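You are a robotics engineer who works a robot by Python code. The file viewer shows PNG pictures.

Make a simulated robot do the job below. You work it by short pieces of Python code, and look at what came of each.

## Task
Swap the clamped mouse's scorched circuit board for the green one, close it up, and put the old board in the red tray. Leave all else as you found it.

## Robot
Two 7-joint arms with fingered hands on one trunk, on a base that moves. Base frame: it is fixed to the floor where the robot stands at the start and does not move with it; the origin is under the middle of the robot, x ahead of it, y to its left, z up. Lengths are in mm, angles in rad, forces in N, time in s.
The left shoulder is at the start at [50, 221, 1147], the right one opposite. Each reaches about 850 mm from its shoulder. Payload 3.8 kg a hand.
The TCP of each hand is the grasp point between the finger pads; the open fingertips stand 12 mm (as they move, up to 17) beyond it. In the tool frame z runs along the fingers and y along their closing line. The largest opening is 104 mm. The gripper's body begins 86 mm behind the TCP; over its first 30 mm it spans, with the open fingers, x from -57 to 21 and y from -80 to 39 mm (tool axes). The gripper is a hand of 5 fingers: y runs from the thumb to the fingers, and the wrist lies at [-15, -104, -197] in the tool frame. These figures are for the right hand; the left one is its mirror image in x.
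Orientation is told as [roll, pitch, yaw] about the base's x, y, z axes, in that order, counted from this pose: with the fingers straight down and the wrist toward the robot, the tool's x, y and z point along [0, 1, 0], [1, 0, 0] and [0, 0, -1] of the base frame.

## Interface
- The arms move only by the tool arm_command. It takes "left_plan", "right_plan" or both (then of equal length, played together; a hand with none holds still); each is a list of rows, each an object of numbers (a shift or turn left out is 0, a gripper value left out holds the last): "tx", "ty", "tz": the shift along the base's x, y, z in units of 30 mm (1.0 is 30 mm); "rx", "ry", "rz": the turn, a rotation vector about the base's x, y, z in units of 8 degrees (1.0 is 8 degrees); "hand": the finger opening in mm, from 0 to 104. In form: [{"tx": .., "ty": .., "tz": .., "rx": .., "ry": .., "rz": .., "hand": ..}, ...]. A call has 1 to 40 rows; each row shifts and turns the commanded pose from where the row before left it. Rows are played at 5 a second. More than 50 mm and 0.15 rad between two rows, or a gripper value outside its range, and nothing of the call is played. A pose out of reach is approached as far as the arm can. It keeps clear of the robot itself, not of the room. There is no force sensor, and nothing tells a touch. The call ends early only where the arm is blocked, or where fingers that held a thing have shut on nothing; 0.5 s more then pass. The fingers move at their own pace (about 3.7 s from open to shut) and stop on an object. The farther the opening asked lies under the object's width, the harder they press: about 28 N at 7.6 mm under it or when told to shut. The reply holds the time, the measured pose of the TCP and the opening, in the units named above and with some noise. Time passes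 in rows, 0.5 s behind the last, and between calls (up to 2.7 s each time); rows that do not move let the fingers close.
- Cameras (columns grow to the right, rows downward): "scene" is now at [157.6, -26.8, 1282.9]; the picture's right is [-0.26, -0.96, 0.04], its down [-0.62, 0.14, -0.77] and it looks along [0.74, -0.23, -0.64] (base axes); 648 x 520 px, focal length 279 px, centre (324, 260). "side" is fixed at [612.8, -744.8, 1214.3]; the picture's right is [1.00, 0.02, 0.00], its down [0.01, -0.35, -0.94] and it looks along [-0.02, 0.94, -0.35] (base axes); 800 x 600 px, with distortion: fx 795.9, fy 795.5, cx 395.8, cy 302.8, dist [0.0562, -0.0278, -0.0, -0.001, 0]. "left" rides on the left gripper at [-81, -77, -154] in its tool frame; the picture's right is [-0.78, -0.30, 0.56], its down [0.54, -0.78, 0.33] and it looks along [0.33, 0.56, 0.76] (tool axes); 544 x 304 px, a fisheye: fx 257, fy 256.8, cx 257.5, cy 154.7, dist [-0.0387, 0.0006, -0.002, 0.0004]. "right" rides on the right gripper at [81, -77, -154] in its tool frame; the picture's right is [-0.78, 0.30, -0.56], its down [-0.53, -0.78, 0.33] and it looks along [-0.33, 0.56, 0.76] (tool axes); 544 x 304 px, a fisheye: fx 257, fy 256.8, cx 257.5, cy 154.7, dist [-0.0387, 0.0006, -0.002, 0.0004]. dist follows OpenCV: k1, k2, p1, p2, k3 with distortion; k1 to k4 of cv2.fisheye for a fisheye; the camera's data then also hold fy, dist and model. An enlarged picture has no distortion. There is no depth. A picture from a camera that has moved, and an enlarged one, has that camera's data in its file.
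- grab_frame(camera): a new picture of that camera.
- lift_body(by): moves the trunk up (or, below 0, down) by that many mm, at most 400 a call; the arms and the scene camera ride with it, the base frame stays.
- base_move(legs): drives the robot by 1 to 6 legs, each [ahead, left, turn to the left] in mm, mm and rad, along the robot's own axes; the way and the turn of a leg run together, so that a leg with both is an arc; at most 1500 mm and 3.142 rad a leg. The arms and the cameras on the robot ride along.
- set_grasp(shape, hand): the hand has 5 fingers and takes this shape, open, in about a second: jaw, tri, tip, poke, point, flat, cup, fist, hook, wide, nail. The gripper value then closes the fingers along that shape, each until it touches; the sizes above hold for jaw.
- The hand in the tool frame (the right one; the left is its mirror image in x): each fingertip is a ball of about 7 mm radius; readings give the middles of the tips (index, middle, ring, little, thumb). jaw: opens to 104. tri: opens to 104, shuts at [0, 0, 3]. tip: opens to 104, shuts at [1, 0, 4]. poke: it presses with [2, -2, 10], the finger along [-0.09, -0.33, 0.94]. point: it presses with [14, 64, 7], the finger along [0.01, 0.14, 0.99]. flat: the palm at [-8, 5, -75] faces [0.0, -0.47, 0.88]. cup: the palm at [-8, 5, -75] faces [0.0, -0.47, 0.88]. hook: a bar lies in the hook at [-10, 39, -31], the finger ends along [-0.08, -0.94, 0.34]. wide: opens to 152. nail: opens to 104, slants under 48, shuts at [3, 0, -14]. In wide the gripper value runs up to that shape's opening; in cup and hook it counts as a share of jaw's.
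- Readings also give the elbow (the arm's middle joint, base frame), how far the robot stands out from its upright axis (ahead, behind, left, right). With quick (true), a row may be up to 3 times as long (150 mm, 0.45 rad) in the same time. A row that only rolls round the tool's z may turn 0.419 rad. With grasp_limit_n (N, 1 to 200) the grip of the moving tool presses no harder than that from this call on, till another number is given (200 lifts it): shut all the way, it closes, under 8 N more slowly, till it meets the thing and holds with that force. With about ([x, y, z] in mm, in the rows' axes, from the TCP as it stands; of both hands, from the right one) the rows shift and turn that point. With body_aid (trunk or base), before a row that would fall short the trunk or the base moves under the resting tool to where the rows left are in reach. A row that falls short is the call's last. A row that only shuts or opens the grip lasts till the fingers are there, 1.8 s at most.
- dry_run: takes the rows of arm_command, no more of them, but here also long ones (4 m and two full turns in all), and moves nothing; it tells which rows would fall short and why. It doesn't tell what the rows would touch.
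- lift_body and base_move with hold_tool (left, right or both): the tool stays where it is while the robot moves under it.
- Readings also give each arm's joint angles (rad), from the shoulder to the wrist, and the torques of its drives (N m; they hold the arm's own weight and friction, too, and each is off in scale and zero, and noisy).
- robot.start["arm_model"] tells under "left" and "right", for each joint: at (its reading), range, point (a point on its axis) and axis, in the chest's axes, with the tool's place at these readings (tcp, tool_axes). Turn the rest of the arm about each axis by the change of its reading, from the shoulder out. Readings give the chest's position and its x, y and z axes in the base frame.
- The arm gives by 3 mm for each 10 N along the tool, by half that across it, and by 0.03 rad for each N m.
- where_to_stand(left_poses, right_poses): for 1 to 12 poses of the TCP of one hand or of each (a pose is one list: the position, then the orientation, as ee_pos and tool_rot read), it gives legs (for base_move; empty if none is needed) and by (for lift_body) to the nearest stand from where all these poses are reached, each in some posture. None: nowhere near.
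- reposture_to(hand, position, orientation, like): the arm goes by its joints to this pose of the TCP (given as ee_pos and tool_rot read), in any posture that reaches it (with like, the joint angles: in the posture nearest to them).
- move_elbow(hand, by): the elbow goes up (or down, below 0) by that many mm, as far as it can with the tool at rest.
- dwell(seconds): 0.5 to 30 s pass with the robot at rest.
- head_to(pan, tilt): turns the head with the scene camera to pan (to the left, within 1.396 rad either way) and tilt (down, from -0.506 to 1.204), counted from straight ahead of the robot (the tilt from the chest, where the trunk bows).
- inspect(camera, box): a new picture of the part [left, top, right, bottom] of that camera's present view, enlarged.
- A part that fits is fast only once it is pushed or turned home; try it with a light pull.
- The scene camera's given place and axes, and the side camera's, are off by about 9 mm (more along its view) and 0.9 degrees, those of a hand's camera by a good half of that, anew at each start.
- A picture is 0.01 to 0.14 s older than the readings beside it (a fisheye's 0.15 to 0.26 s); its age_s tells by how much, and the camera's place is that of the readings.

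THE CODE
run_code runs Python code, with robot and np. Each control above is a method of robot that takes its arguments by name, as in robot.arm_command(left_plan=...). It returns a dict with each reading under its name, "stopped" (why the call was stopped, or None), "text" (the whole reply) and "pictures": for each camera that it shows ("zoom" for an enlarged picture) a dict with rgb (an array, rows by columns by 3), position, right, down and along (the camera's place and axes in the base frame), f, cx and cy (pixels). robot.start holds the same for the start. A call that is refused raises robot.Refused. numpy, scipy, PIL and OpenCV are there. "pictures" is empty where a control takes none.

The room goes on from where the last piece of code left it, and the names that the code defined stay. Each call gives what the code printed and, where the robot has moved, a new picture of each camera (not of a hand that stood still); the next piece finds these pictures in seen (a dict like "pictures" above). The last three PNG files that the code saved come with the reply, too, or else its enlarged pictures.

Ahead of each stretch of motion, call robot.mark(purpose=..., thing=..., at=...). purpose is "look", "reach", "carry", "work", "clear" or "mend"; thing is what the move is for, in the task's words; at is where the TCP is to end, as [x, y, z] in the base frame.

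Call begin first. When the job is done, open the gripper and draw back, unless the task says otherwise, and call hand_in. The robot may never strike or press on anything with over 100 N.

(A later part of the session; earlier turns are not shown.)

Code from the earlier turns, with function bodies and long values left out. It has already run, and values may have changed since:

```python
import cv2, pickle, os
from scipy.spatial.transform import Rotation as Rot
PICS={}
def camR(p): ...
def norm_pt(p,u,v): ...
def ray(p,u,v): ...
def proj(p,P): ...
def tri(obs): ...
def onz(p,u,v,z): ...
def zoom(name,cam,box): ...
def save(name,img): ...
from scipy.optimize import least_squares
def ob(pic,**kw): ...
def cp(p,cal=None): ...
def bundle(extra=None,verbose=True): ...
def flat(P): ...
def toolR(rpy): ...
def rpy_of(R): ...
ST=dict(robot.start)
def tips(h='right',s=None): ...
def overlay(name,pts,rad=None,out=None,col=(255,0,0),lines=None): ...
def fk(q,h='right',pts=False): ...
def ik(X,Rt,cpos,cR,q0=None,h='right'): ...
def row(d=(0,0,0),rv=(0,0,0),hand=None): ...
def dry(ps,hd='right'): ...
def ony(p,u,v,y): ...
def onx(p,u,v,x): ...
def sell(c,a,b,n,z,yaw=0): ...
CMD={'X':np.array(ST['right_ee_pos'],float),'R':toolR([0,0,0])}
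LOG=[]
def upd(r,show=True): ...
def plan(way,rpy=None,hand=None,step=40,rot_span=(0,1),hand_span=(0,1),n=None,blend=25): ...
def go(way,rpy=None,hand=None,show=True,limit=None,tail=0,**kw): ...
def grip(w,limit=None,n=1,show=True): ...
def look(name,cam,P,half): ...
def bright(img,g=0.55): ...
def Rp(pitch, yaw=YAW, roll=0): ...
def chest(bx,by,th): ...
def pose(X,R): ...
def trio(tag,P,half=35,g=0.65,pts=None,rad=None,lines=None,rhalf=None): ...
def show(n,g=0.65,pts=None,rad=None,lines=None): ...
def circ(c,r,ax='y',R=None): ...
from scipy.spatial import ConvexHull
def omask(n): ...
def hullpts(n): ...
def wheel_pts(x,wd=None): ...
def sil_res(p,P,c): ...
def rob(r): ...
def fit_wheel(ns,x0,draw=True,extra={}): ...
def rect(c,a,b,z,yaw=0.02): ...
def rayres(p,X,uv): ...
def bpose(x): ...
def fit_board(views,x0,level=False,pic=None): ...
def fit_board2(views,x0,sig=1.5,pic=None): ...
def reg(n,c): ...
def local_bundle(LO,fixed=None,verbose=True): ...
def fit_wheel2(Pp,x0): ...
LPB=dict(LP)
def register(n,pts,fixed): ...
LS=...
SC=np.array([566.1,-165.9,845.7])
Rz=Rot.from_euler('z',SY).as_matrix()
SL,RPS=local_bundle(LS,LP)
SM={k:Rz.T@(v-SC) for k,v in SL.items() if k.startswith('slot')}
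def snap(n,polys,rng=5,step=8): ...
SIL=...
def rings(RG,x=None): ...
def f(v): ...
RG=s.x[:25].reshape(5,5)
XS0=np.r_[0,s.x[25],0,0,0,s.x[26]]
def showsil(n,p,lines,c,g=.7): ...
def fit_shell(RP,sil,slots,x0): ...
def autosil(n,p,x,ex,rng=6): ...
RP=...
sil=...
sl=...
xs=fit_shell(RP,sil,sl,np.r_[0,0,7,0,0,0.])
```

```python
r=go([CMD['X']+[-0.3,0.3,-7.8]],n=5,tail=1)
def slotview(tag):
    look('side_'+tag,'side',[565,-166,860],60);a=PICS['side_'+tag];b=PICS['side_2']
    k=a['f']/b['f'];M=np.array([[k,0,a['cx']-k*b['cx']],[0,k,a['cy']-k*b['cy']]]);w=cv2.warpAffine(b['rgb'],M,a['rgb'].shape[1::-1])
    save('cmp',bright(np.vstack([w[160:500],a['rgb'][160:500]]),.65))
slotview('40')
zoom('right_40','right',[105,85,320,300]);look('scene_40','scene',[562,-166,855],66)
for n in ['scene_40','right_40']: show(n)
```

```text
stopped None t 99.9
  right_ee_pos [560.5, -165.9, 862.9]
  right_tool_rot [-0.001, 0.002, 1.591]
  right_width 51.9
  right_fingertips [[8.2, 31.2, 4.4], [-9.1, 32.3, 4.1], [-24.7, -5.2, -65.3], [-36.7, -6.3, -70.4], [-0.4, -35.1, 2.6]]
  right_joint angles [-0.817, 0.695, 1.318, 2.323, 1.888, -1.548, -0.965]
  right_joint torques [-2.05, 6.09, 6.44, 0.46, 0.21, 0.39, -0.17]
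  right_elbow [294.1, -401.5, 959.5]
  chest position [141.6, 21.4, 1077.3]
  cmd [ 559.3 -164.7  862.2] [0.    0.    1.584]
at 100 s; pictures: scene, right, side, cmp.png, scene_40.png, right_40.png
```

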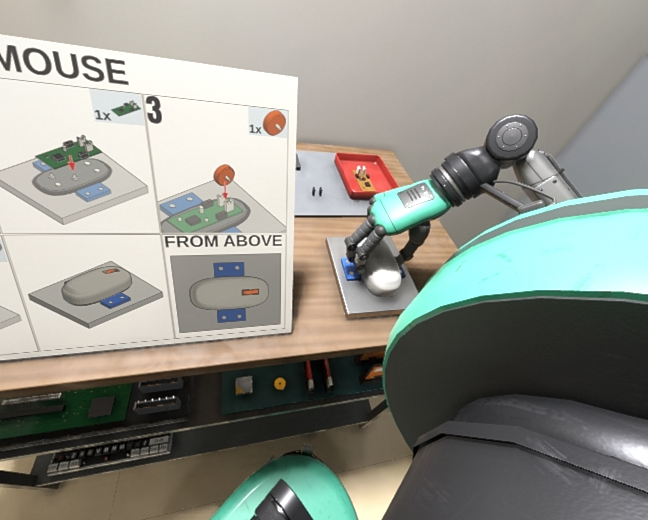

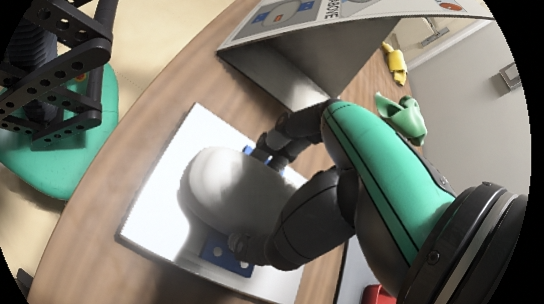

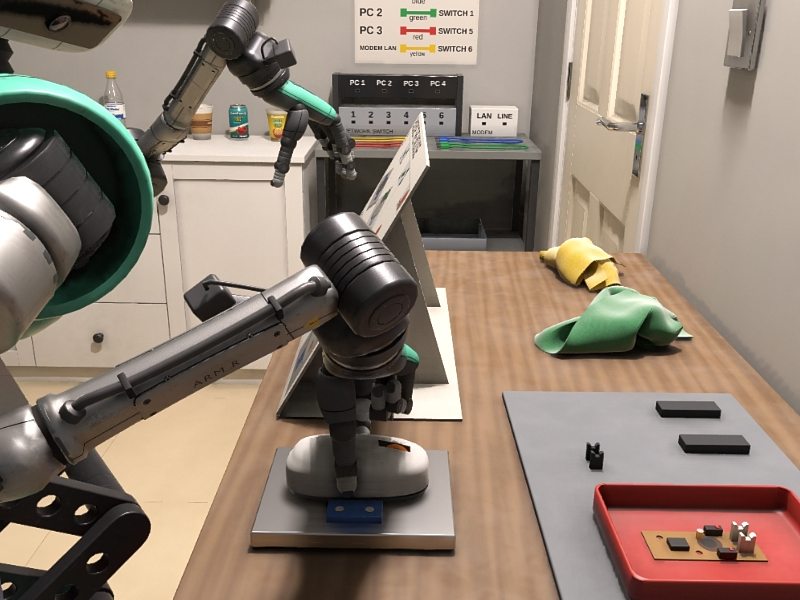

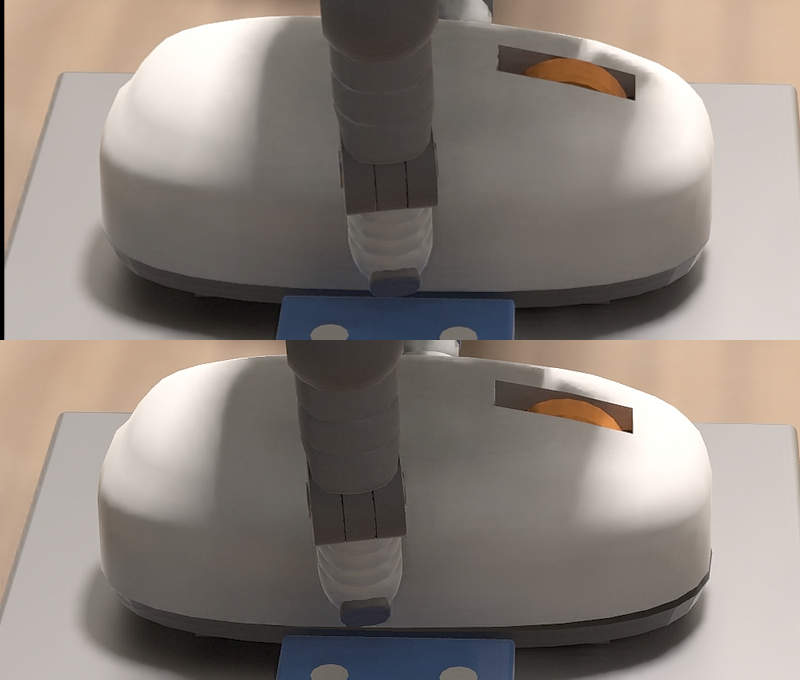

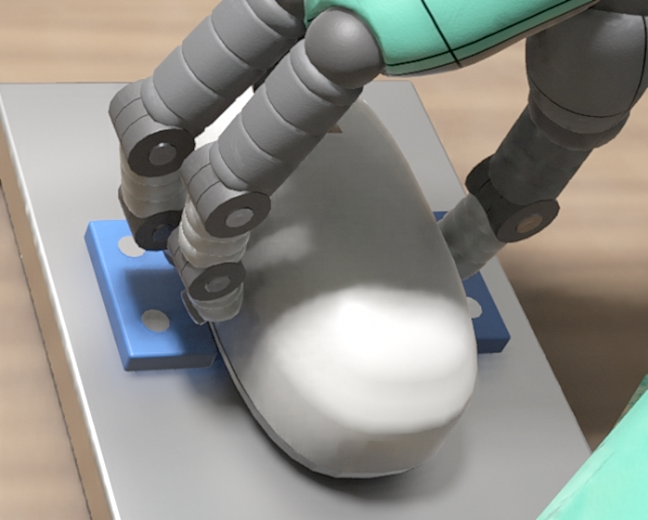

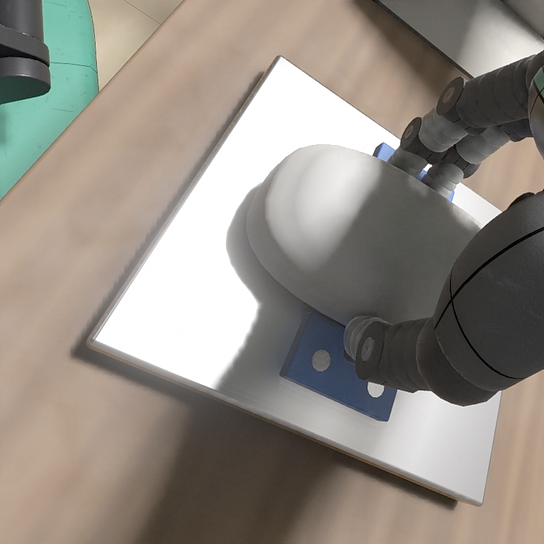

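```python
def force(s,s0):
    q=np.array(s['right_joint angles']);cR=np.array(s['chest axes']).T;J=np.array([cR@(fk(q+1e-4*np.eye(7)[i])[0]-fk(q)[0])/1e-4 for i in range(7)])/1000
    dt=np.array(s['right_joint torques'])-np.array(s0['right_joint torques']);w=1/np.array([.7,.7,.5,.5,.12,.12,.05])
    return np.linalg.lstsq(J*w[:,None],dt*w,rcond=None)[0].round(1)
FREE=[l for l in LOG if abs(l.get('time_s',0)-98.6)<0.1][0]
print('force now',force(ST,FREE))
robot.mark(purpose="work",thing="the mouse's top shell",at=[560.5,-165.5,858])
r=go([CMD['X']+[0.6,0,-5]],n=4,tail=2,limit=14);print('force',force(ST,FREE))
slotview('41');look('scene_41','scene',[562,-166,855],66);show('scene_41')
```

```text
force now [ 0.9  0.2 -2.2]
stopped None t 101.2
  right_ee_pos [560.5, -165.9, 860.6]
  right_tool_rot [-0.006, 0.002, 1.59]
  right_width 51.2
  right_fingertips [[8.2, 31.2, 4.4], [-9.1, 32.3, 4.1], [-24.7, -5.2, -65.3], [-36.7, -6.3, -70.4], [-0.1, -34.3, 3.3]]
  right_joint angles [-0.817, 0.693, 1.312, 2.323, 1.883, -1.543, -0.97]
  right_joint torques [-3.46, 4.93, 3.77, 0.29, -0.39, -0.16, -0.24]
  right_elbow [294.1, -401.5, 959.5]
  chest position [142.4, 21.7, 1077.4]
  cmd [ 559.9 -164.7  857.2] [0.    0.    1.584]
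force [ -0.1   1.2 -11.9]
at 101 s; pictures: scene, side, cmp.png, scene_41.png
```

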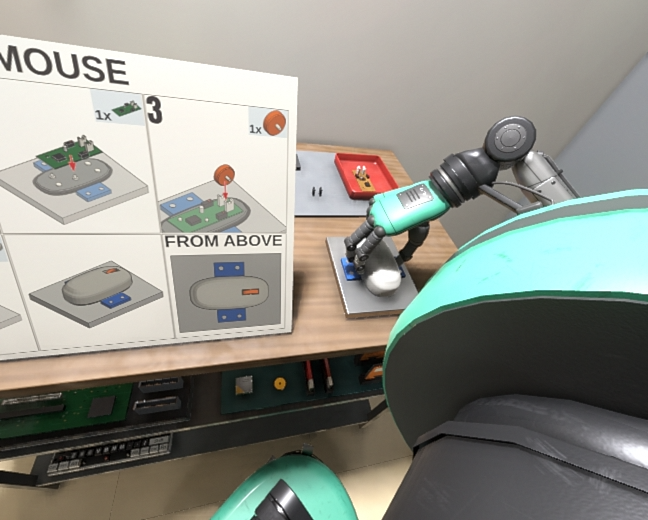

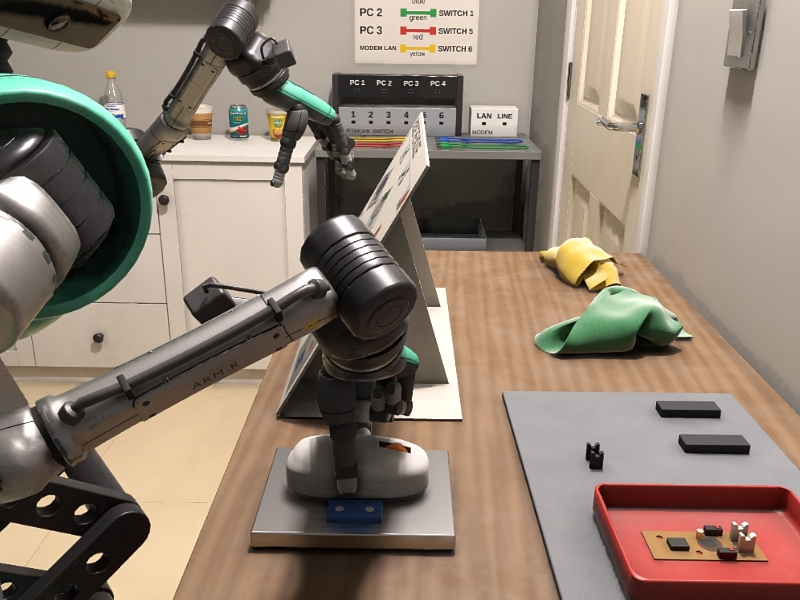

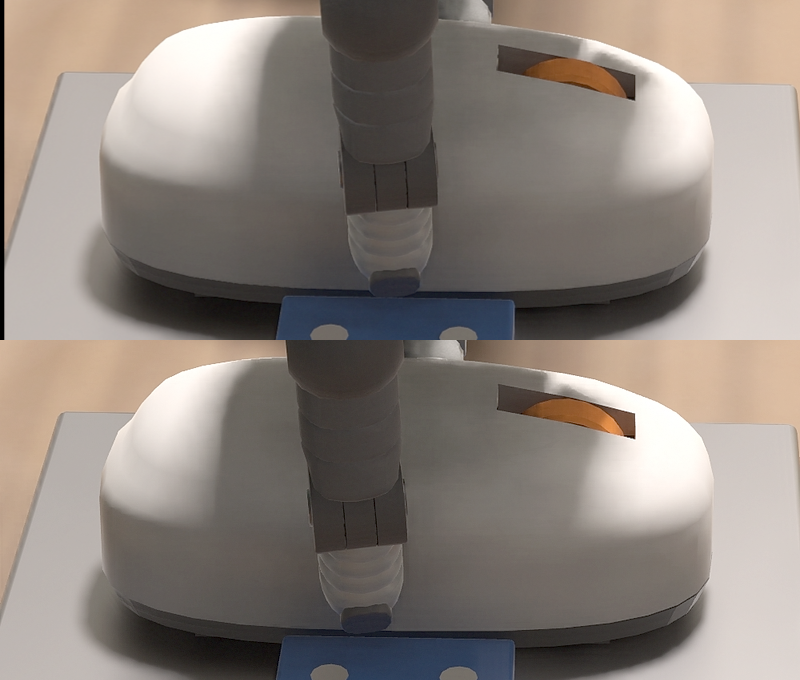

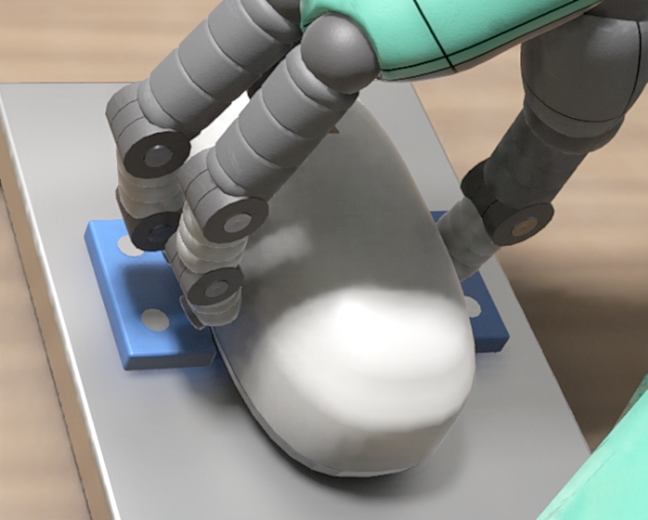

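```python
def edge_dz(tag):
    a=PICS['side_'+tag];b=PICS['side_2']
    k=a['f']/b['f'];M=np.array([[k,0,a['cx']-k*b['cx']],[0,k,a['cy']-k*b['cy']]]);w=cv2.warpAffine(b['rgb'],M,a['rgb'].shape[1::-1],flags=cv2.INTER_CUBIC)
    out={}
    for nm,(l,t,r_,bt) in dict(rear_rim=(150,420,230,455),mid_rim=(450,440,540,458),front_rim=(600,425,670,452),slot=(490,195,520,250),slot_front=(620,228,645,272),rear_top=(150,170,250,215),ref_screw=(300,475,490,520)).items():
        g=lambda im:np.abs(cv2.Sobel(cv2.GaussianBlur(np.log(im.astype(np.float32).mean(2)+8),(0,0),1),cv2.CV_32F,0,1))
        A=g(a['rgb']);B=g(w);best=[]
        ds=np.arange(-30,6,.25)
        for d in ds:
            S_=cv2.warpAffine(A,np.array([[1,0,0],[0,1,-d]],float),A.shape[::-1])[t:bt,l:r_];T_=B[t:bt,l:r_];best.append(np.corrcoef(S_.ravel(),T_.ravel())[0,1])
        out[nm]=round(float(-ds[np.argmax(best)]*680/a['f']/0.83),2)
    print('mm above the original',out)
edge_dz('40');edge_dz('41')
r=go([CMD['X']+[0,0,-2.8]],Rot.from_euler('y',0.012).as_matrix()@CMD['R'],n=2,tail=2,limit=17);print('force',force(ST,FREE))
slotview('42');edge_dz('42')
```

```text
mm above the original {'rear_rim': -0.0, 'mid_rim': 1.13, 'front_rim': 1.61, 'slot': 1.07, 'slot_front': 1.49, 'rear_top': 0.3, 'ref_screw': -0.0}
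mm above the original {'rear_rim': -0.18, 'mid_rim': 0.12, 'front_rim': 0.3, 'slot': 0.12, 'slot_front': 0.3, 'rear_top': -0.18, 'ref_screw': -0.0}
stopped None t 102.1
  right_ee_pos [559.5, -164.7, 860.3]
  right_tool_rot [0.005, -0.001, 1.588]
  right_width 50.3
  right_fingertips [[8.2, 31.2, 4.4], [-8.6, 33.2, 3.1], [-24.7, -5.2, -65.3], [-36.7, -6.3, -70.4], [-0.1, -34.3, 3.3]]
  right_joint angles [-0.817, 0.696, 1.307, 2.318, 1.885, -1.543, -0.967]
  right_joint torques [-4.11, 4.36, 2.05, 0.19, -0.63, -0.38, -0.2]
  right_elbow [294.9, -400.3, 959.6]
  chest position [142.1, 21.6, 1077.4]
  cmd [ 559.9 -164.7  854.4] [ 0.012 -0.     1.584]
force [ -0.9   2.5 -17.4]
mm above the original {'rear_rim': -0.18, 'mid_rim': 0.12, 'front_rim': 0.3, 'slot': 0.12, 'slot_front': 0.3, 'rear_top': -0.18, 'ref_screw': -0.0}
at 102 s; pictures: scene, side, cmp.png
```

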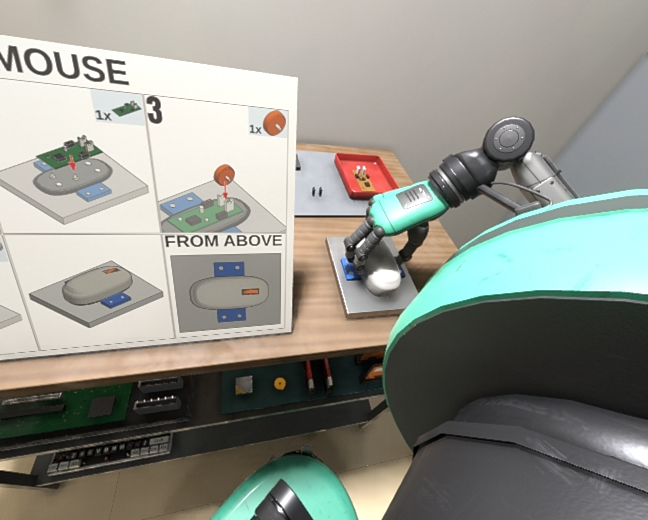

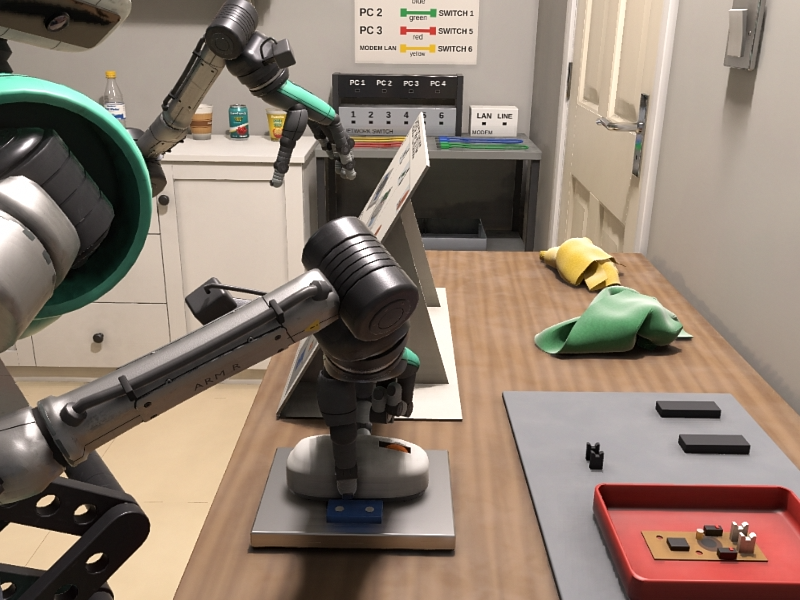

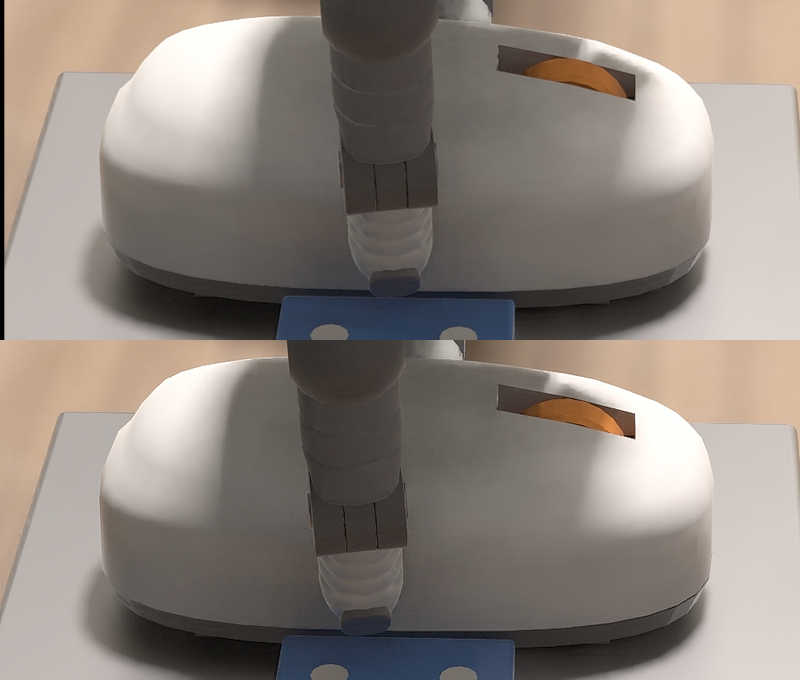

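```python
robot.mark(purpose="work",thing="the mouse's top shell",at=[560,-165,863])
r=go([CMD['X']+[0,0,5.3]],Rp(0,0.013,0),n=2,tail=1,show=False);print(ST['right_ee_pos'],'force',force(ST,FREE))
r=go([CMD['X']+[0,0,0.2]],n=2,limit=2,show=False);print(ST['right_ee_pos'],ST['right_width'],'force',force(ST,FREE))
r=go([CMD['X']+[0,0,3.6]],n=4,tail=1);print('force',force(ST,FREE))
slotview('43');edge_dz('43')
```

```text
[559.6, -165.0, 862.3] force [ 0.2  0.7 -6. ]
[559.5, -164.8, 862.4] 52.7 force [ 0.8  0.7 -6.8]
stopped None t 105.0
  right_ee_pos [557.9, -164.0, 863.6]
  right_tool_rot [0.0, 0.001, 1.588]
  right_width 53.4
  right_fingertips [[9.6, 32.7, 4.0], [-9.1, 34.0, 4.3], [-25.3, -8.0, -58.9], [-36.8, -6.6, -64.9], [-1.0, -36.5, 3.5]]
  right_joint angles [-0.813, 0.691, 1.316, 2.328, 1.887, -1.55, -0.96]
  right_joint torques [-1.25, 5.58, 7.02, 1.48, 1.01, 0.08, -0.06]
  right_elbow [290.0, -405.6, 959.0]
  chest position [143.8, 21.3, 1076.6]
  cmd [ 559.9 -164.7  863.5] [0.    0.    1.584]
force [-2.   0.1  2.5]
mm above the original {'rear_rim': -0.12, 'mid_rim': 0.12, 'front_rim': 0.3, 'slot': 0.12, 'slot_front': 0.3, 'rear_top': -0.18, 'ref_screw': -0.0}
at 105 s; pictures: scene, right, side, cmp.png
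```

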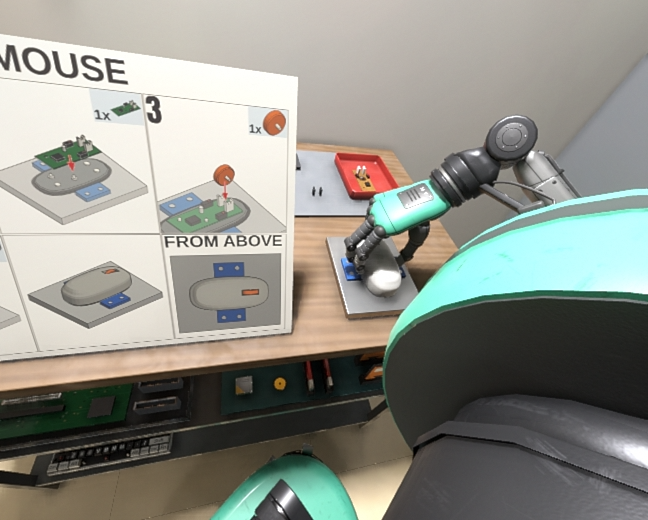

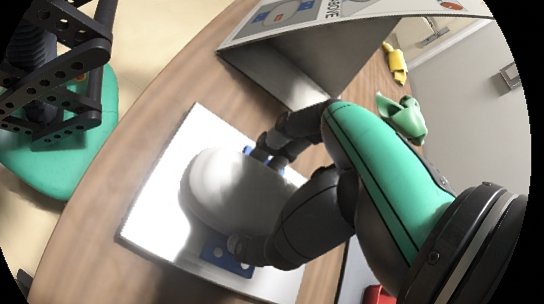

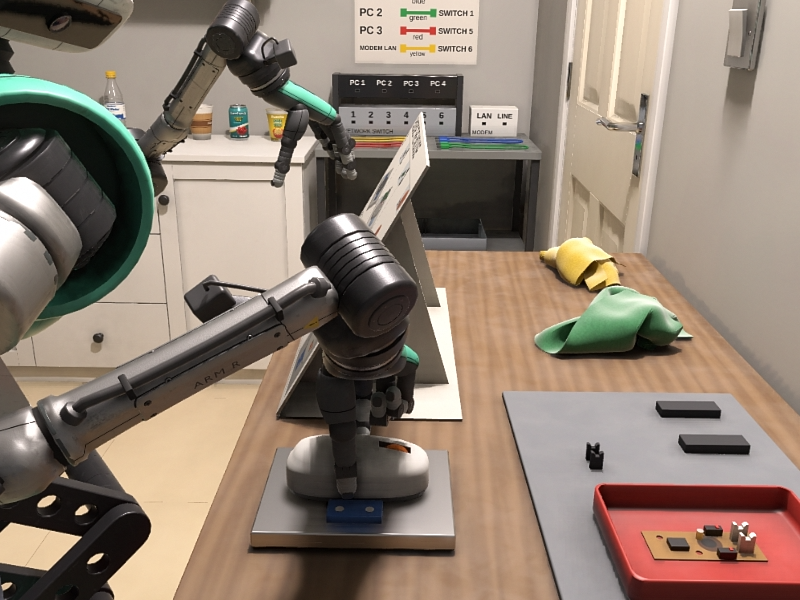

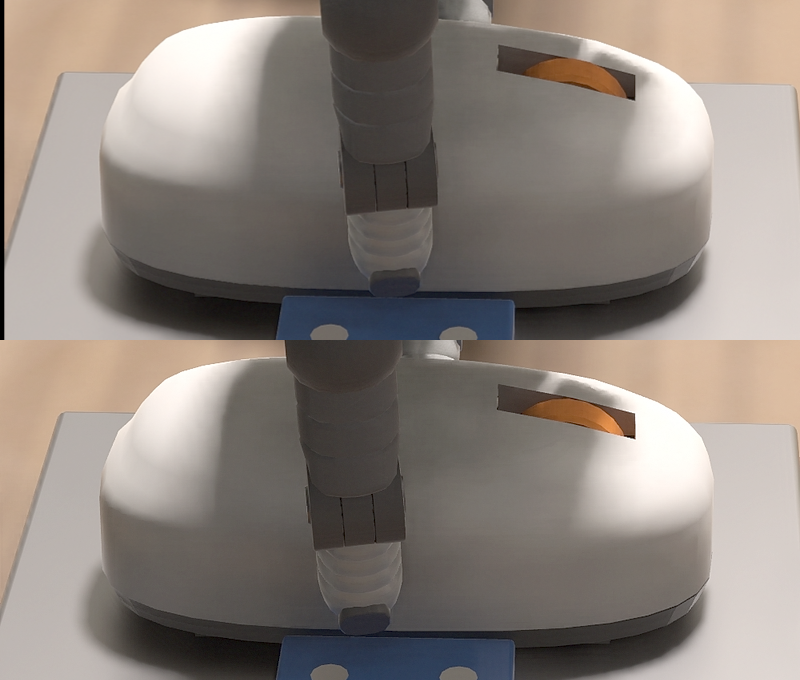

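```python
r=go([CMD['X']+[0,0,1.2]],n=2,tail=1);print('force',force(ST,FREE))
slotview('44');edge_dz('44')
```

```text
stopped None t 105.7
  right_ee_pos [560.0, -164.4, 862.5]
  right_tool_rot [0.002, 0.001, 1.588]
  right_width 53.5
  right_fingertips [[9.6, 32.7, 4.0], [-9.1, 34.0, 4.3], [-25.3, -8.0, -58.9], [-36.8, -6.6, -64.9], [-1.0, -36.5, 3.5]]
  right_joint angles [-0.812, 0.691, 1.319, 2.325, 1.888, -1.553, -0.962]
  right_joint torques [-0.8, 5.85, 7.66, 1.08, 0.7, 0.31, -0.09]
  right_elbow [290.0, -405.6, 959.0]
  chest position [143.8, 21.5, 1076.6]
  cmd [ 559.9 -164.7  864.7] [0.    0.    1.584]
force [-0.4 -0.9  3.5]
mm above the original {'rear_rim': -0.12, 'mid_rim': 0.12, 'front_rim': 0.3, 'slot': 0.12, 'slot_front': 0.3, 'rear_top': -0.18, 'ref_screw': -0.0}
at 106 s; pictures: scene, side, cmp.png
```

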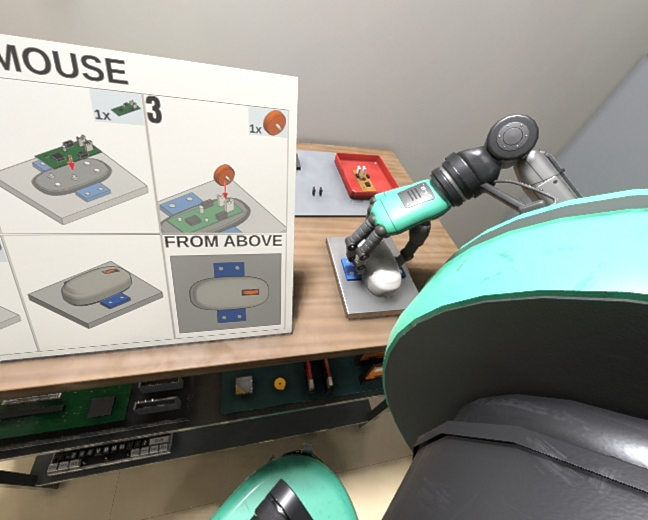

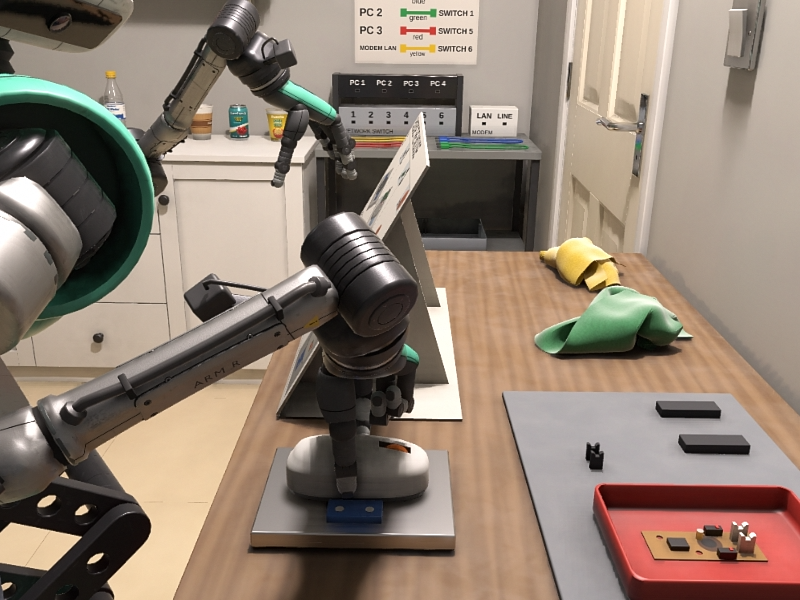

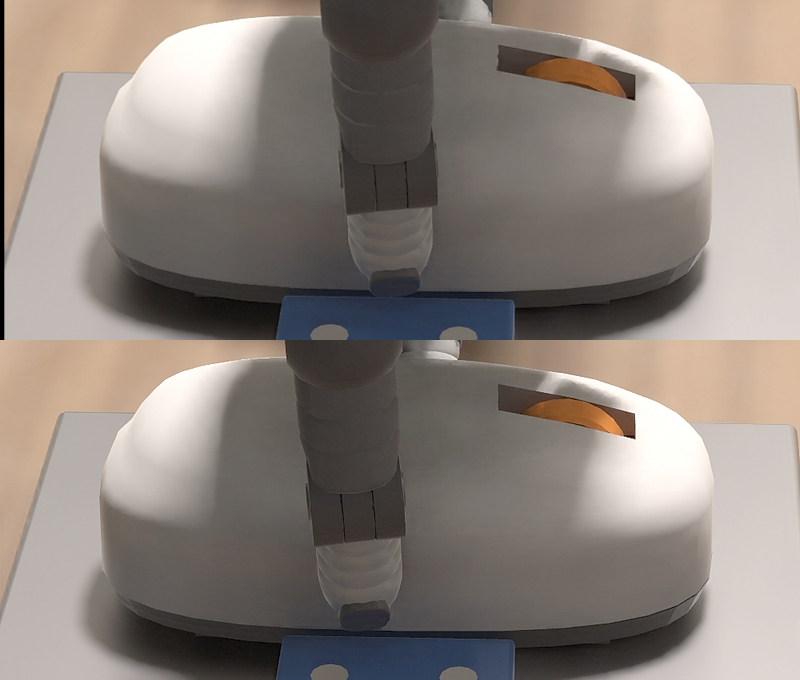

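```python
way=[[560,-165,935],[540,-260,985]]
rows,_,_=plan(way,step=35,blend=30);t=robot.dry_run(right_plan=rows)['text'].split('\n')[0];print(t)
if not t.startswith('every'): way=[[560,-165,960]]
robot.mark(purpose="clear",thing="the mouse's top shell",at=way[-1])
r=grip(84,show=False);print(ST['right_width'])
if ST['right_width']>68:
    r=go(way,hand=104,step=35,blend=30)
    slotview('45');edge_dz('45')
    look('scene_45','scene',[566,-166,860],70);show('scene_45',.9);look('scene_45t','scene',[835,-190,840],110);show('scene_45t',.9)
```

```text
every row is in reach
85.9
stopped None t 109.4
  right_ee_pos [538.6, -259.6, 984.7]
  right_tool_rot [0.0, 0.001, 1.588]
  right_width 96.1
  right_fingertips [[7.4, 58.9, 2.9], [-8.9, 58.8, 3.7], [-25.7, -7.5, -55.9], [-36.4, -8.0, -62.1], [0.2, -59.2, 1.6]]
  right_joint angles [-0.85, 0.737, 1.806, 2.11, 2.197, -1.937, -0.949]
  right_joint torques [-3.16, 6.71, 6.49, -0.64, 0.5, 0.35, -0.06]
  right_elbow [294.5, -411.3, 977.9]
  chest position [142.7, 21.2, 1077.0]
  cmd [ 540. -260.  985.] [0.    0.    1.584]
mm above the original {'rear_rim': -0.12, 'mid_rim': 0.12, 'front_rim': 0.3, 'slot': 0.18, 'slot_front': 0.3, 'rear_top': -0.18, 'ref_screw': -0.06}
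at 112 s; pictures: scene, right, side, cmp.png, scene_45.png, scene_45t.png
```

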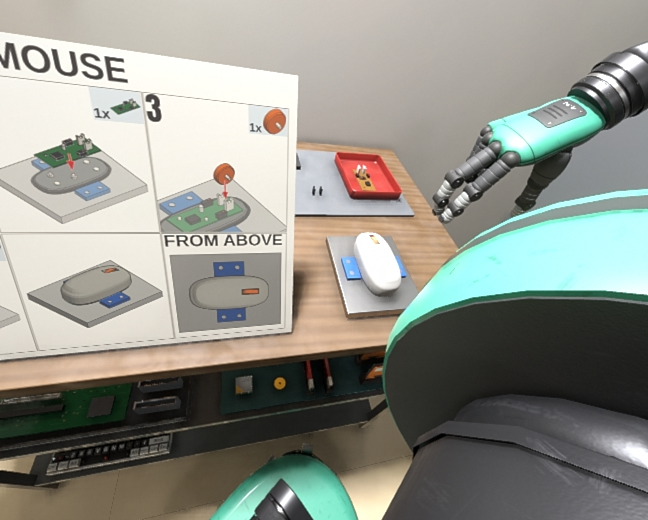

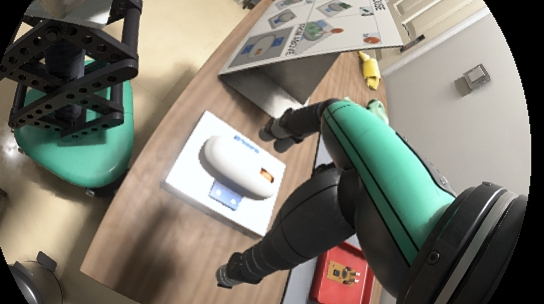

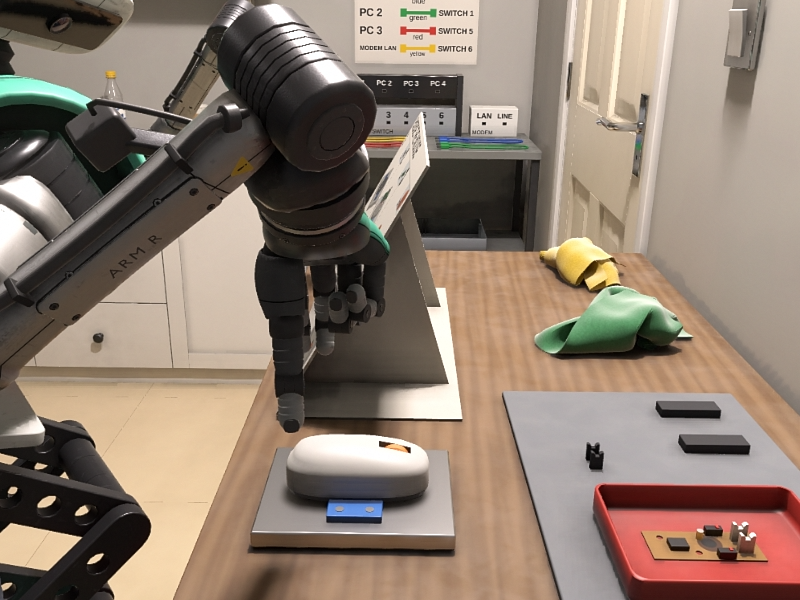

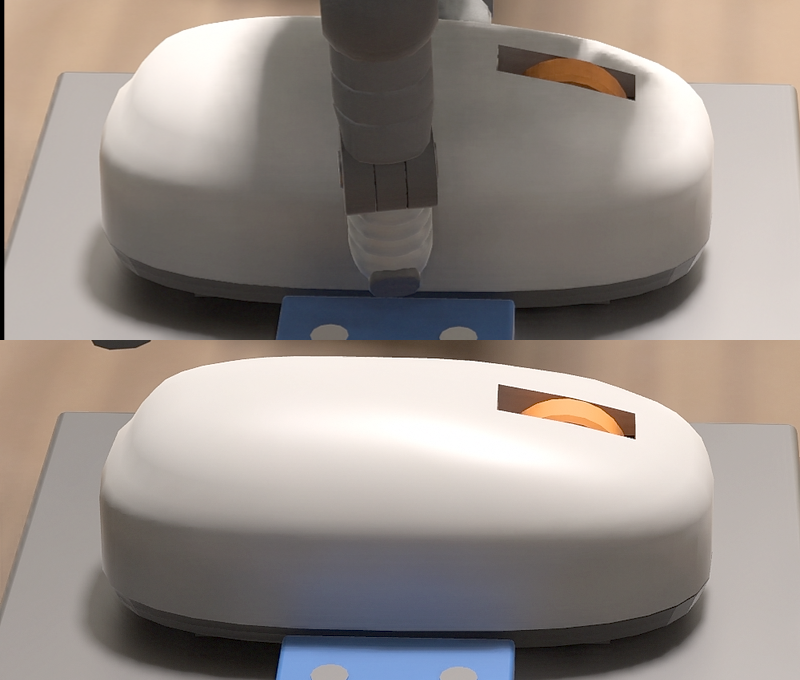

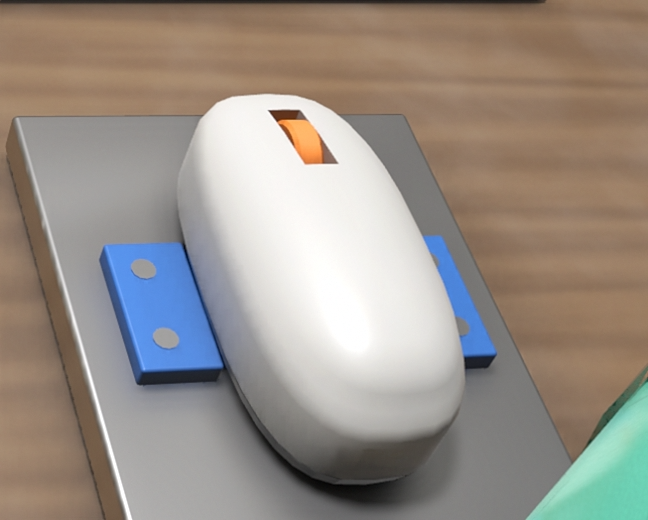

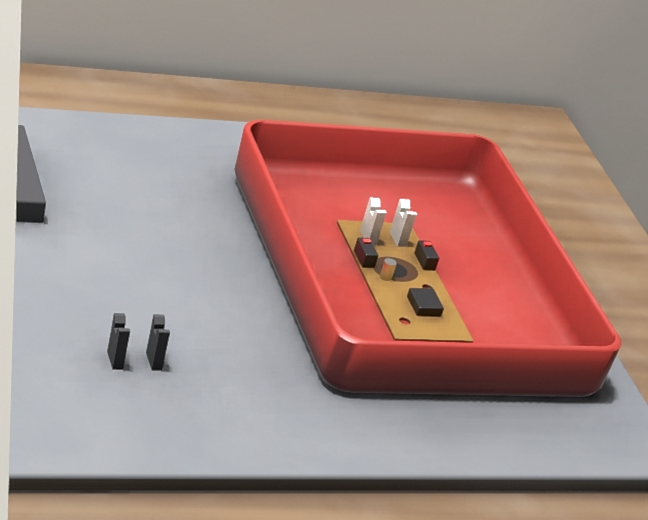

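Request:
hand_in()

```text
Handed in.
```

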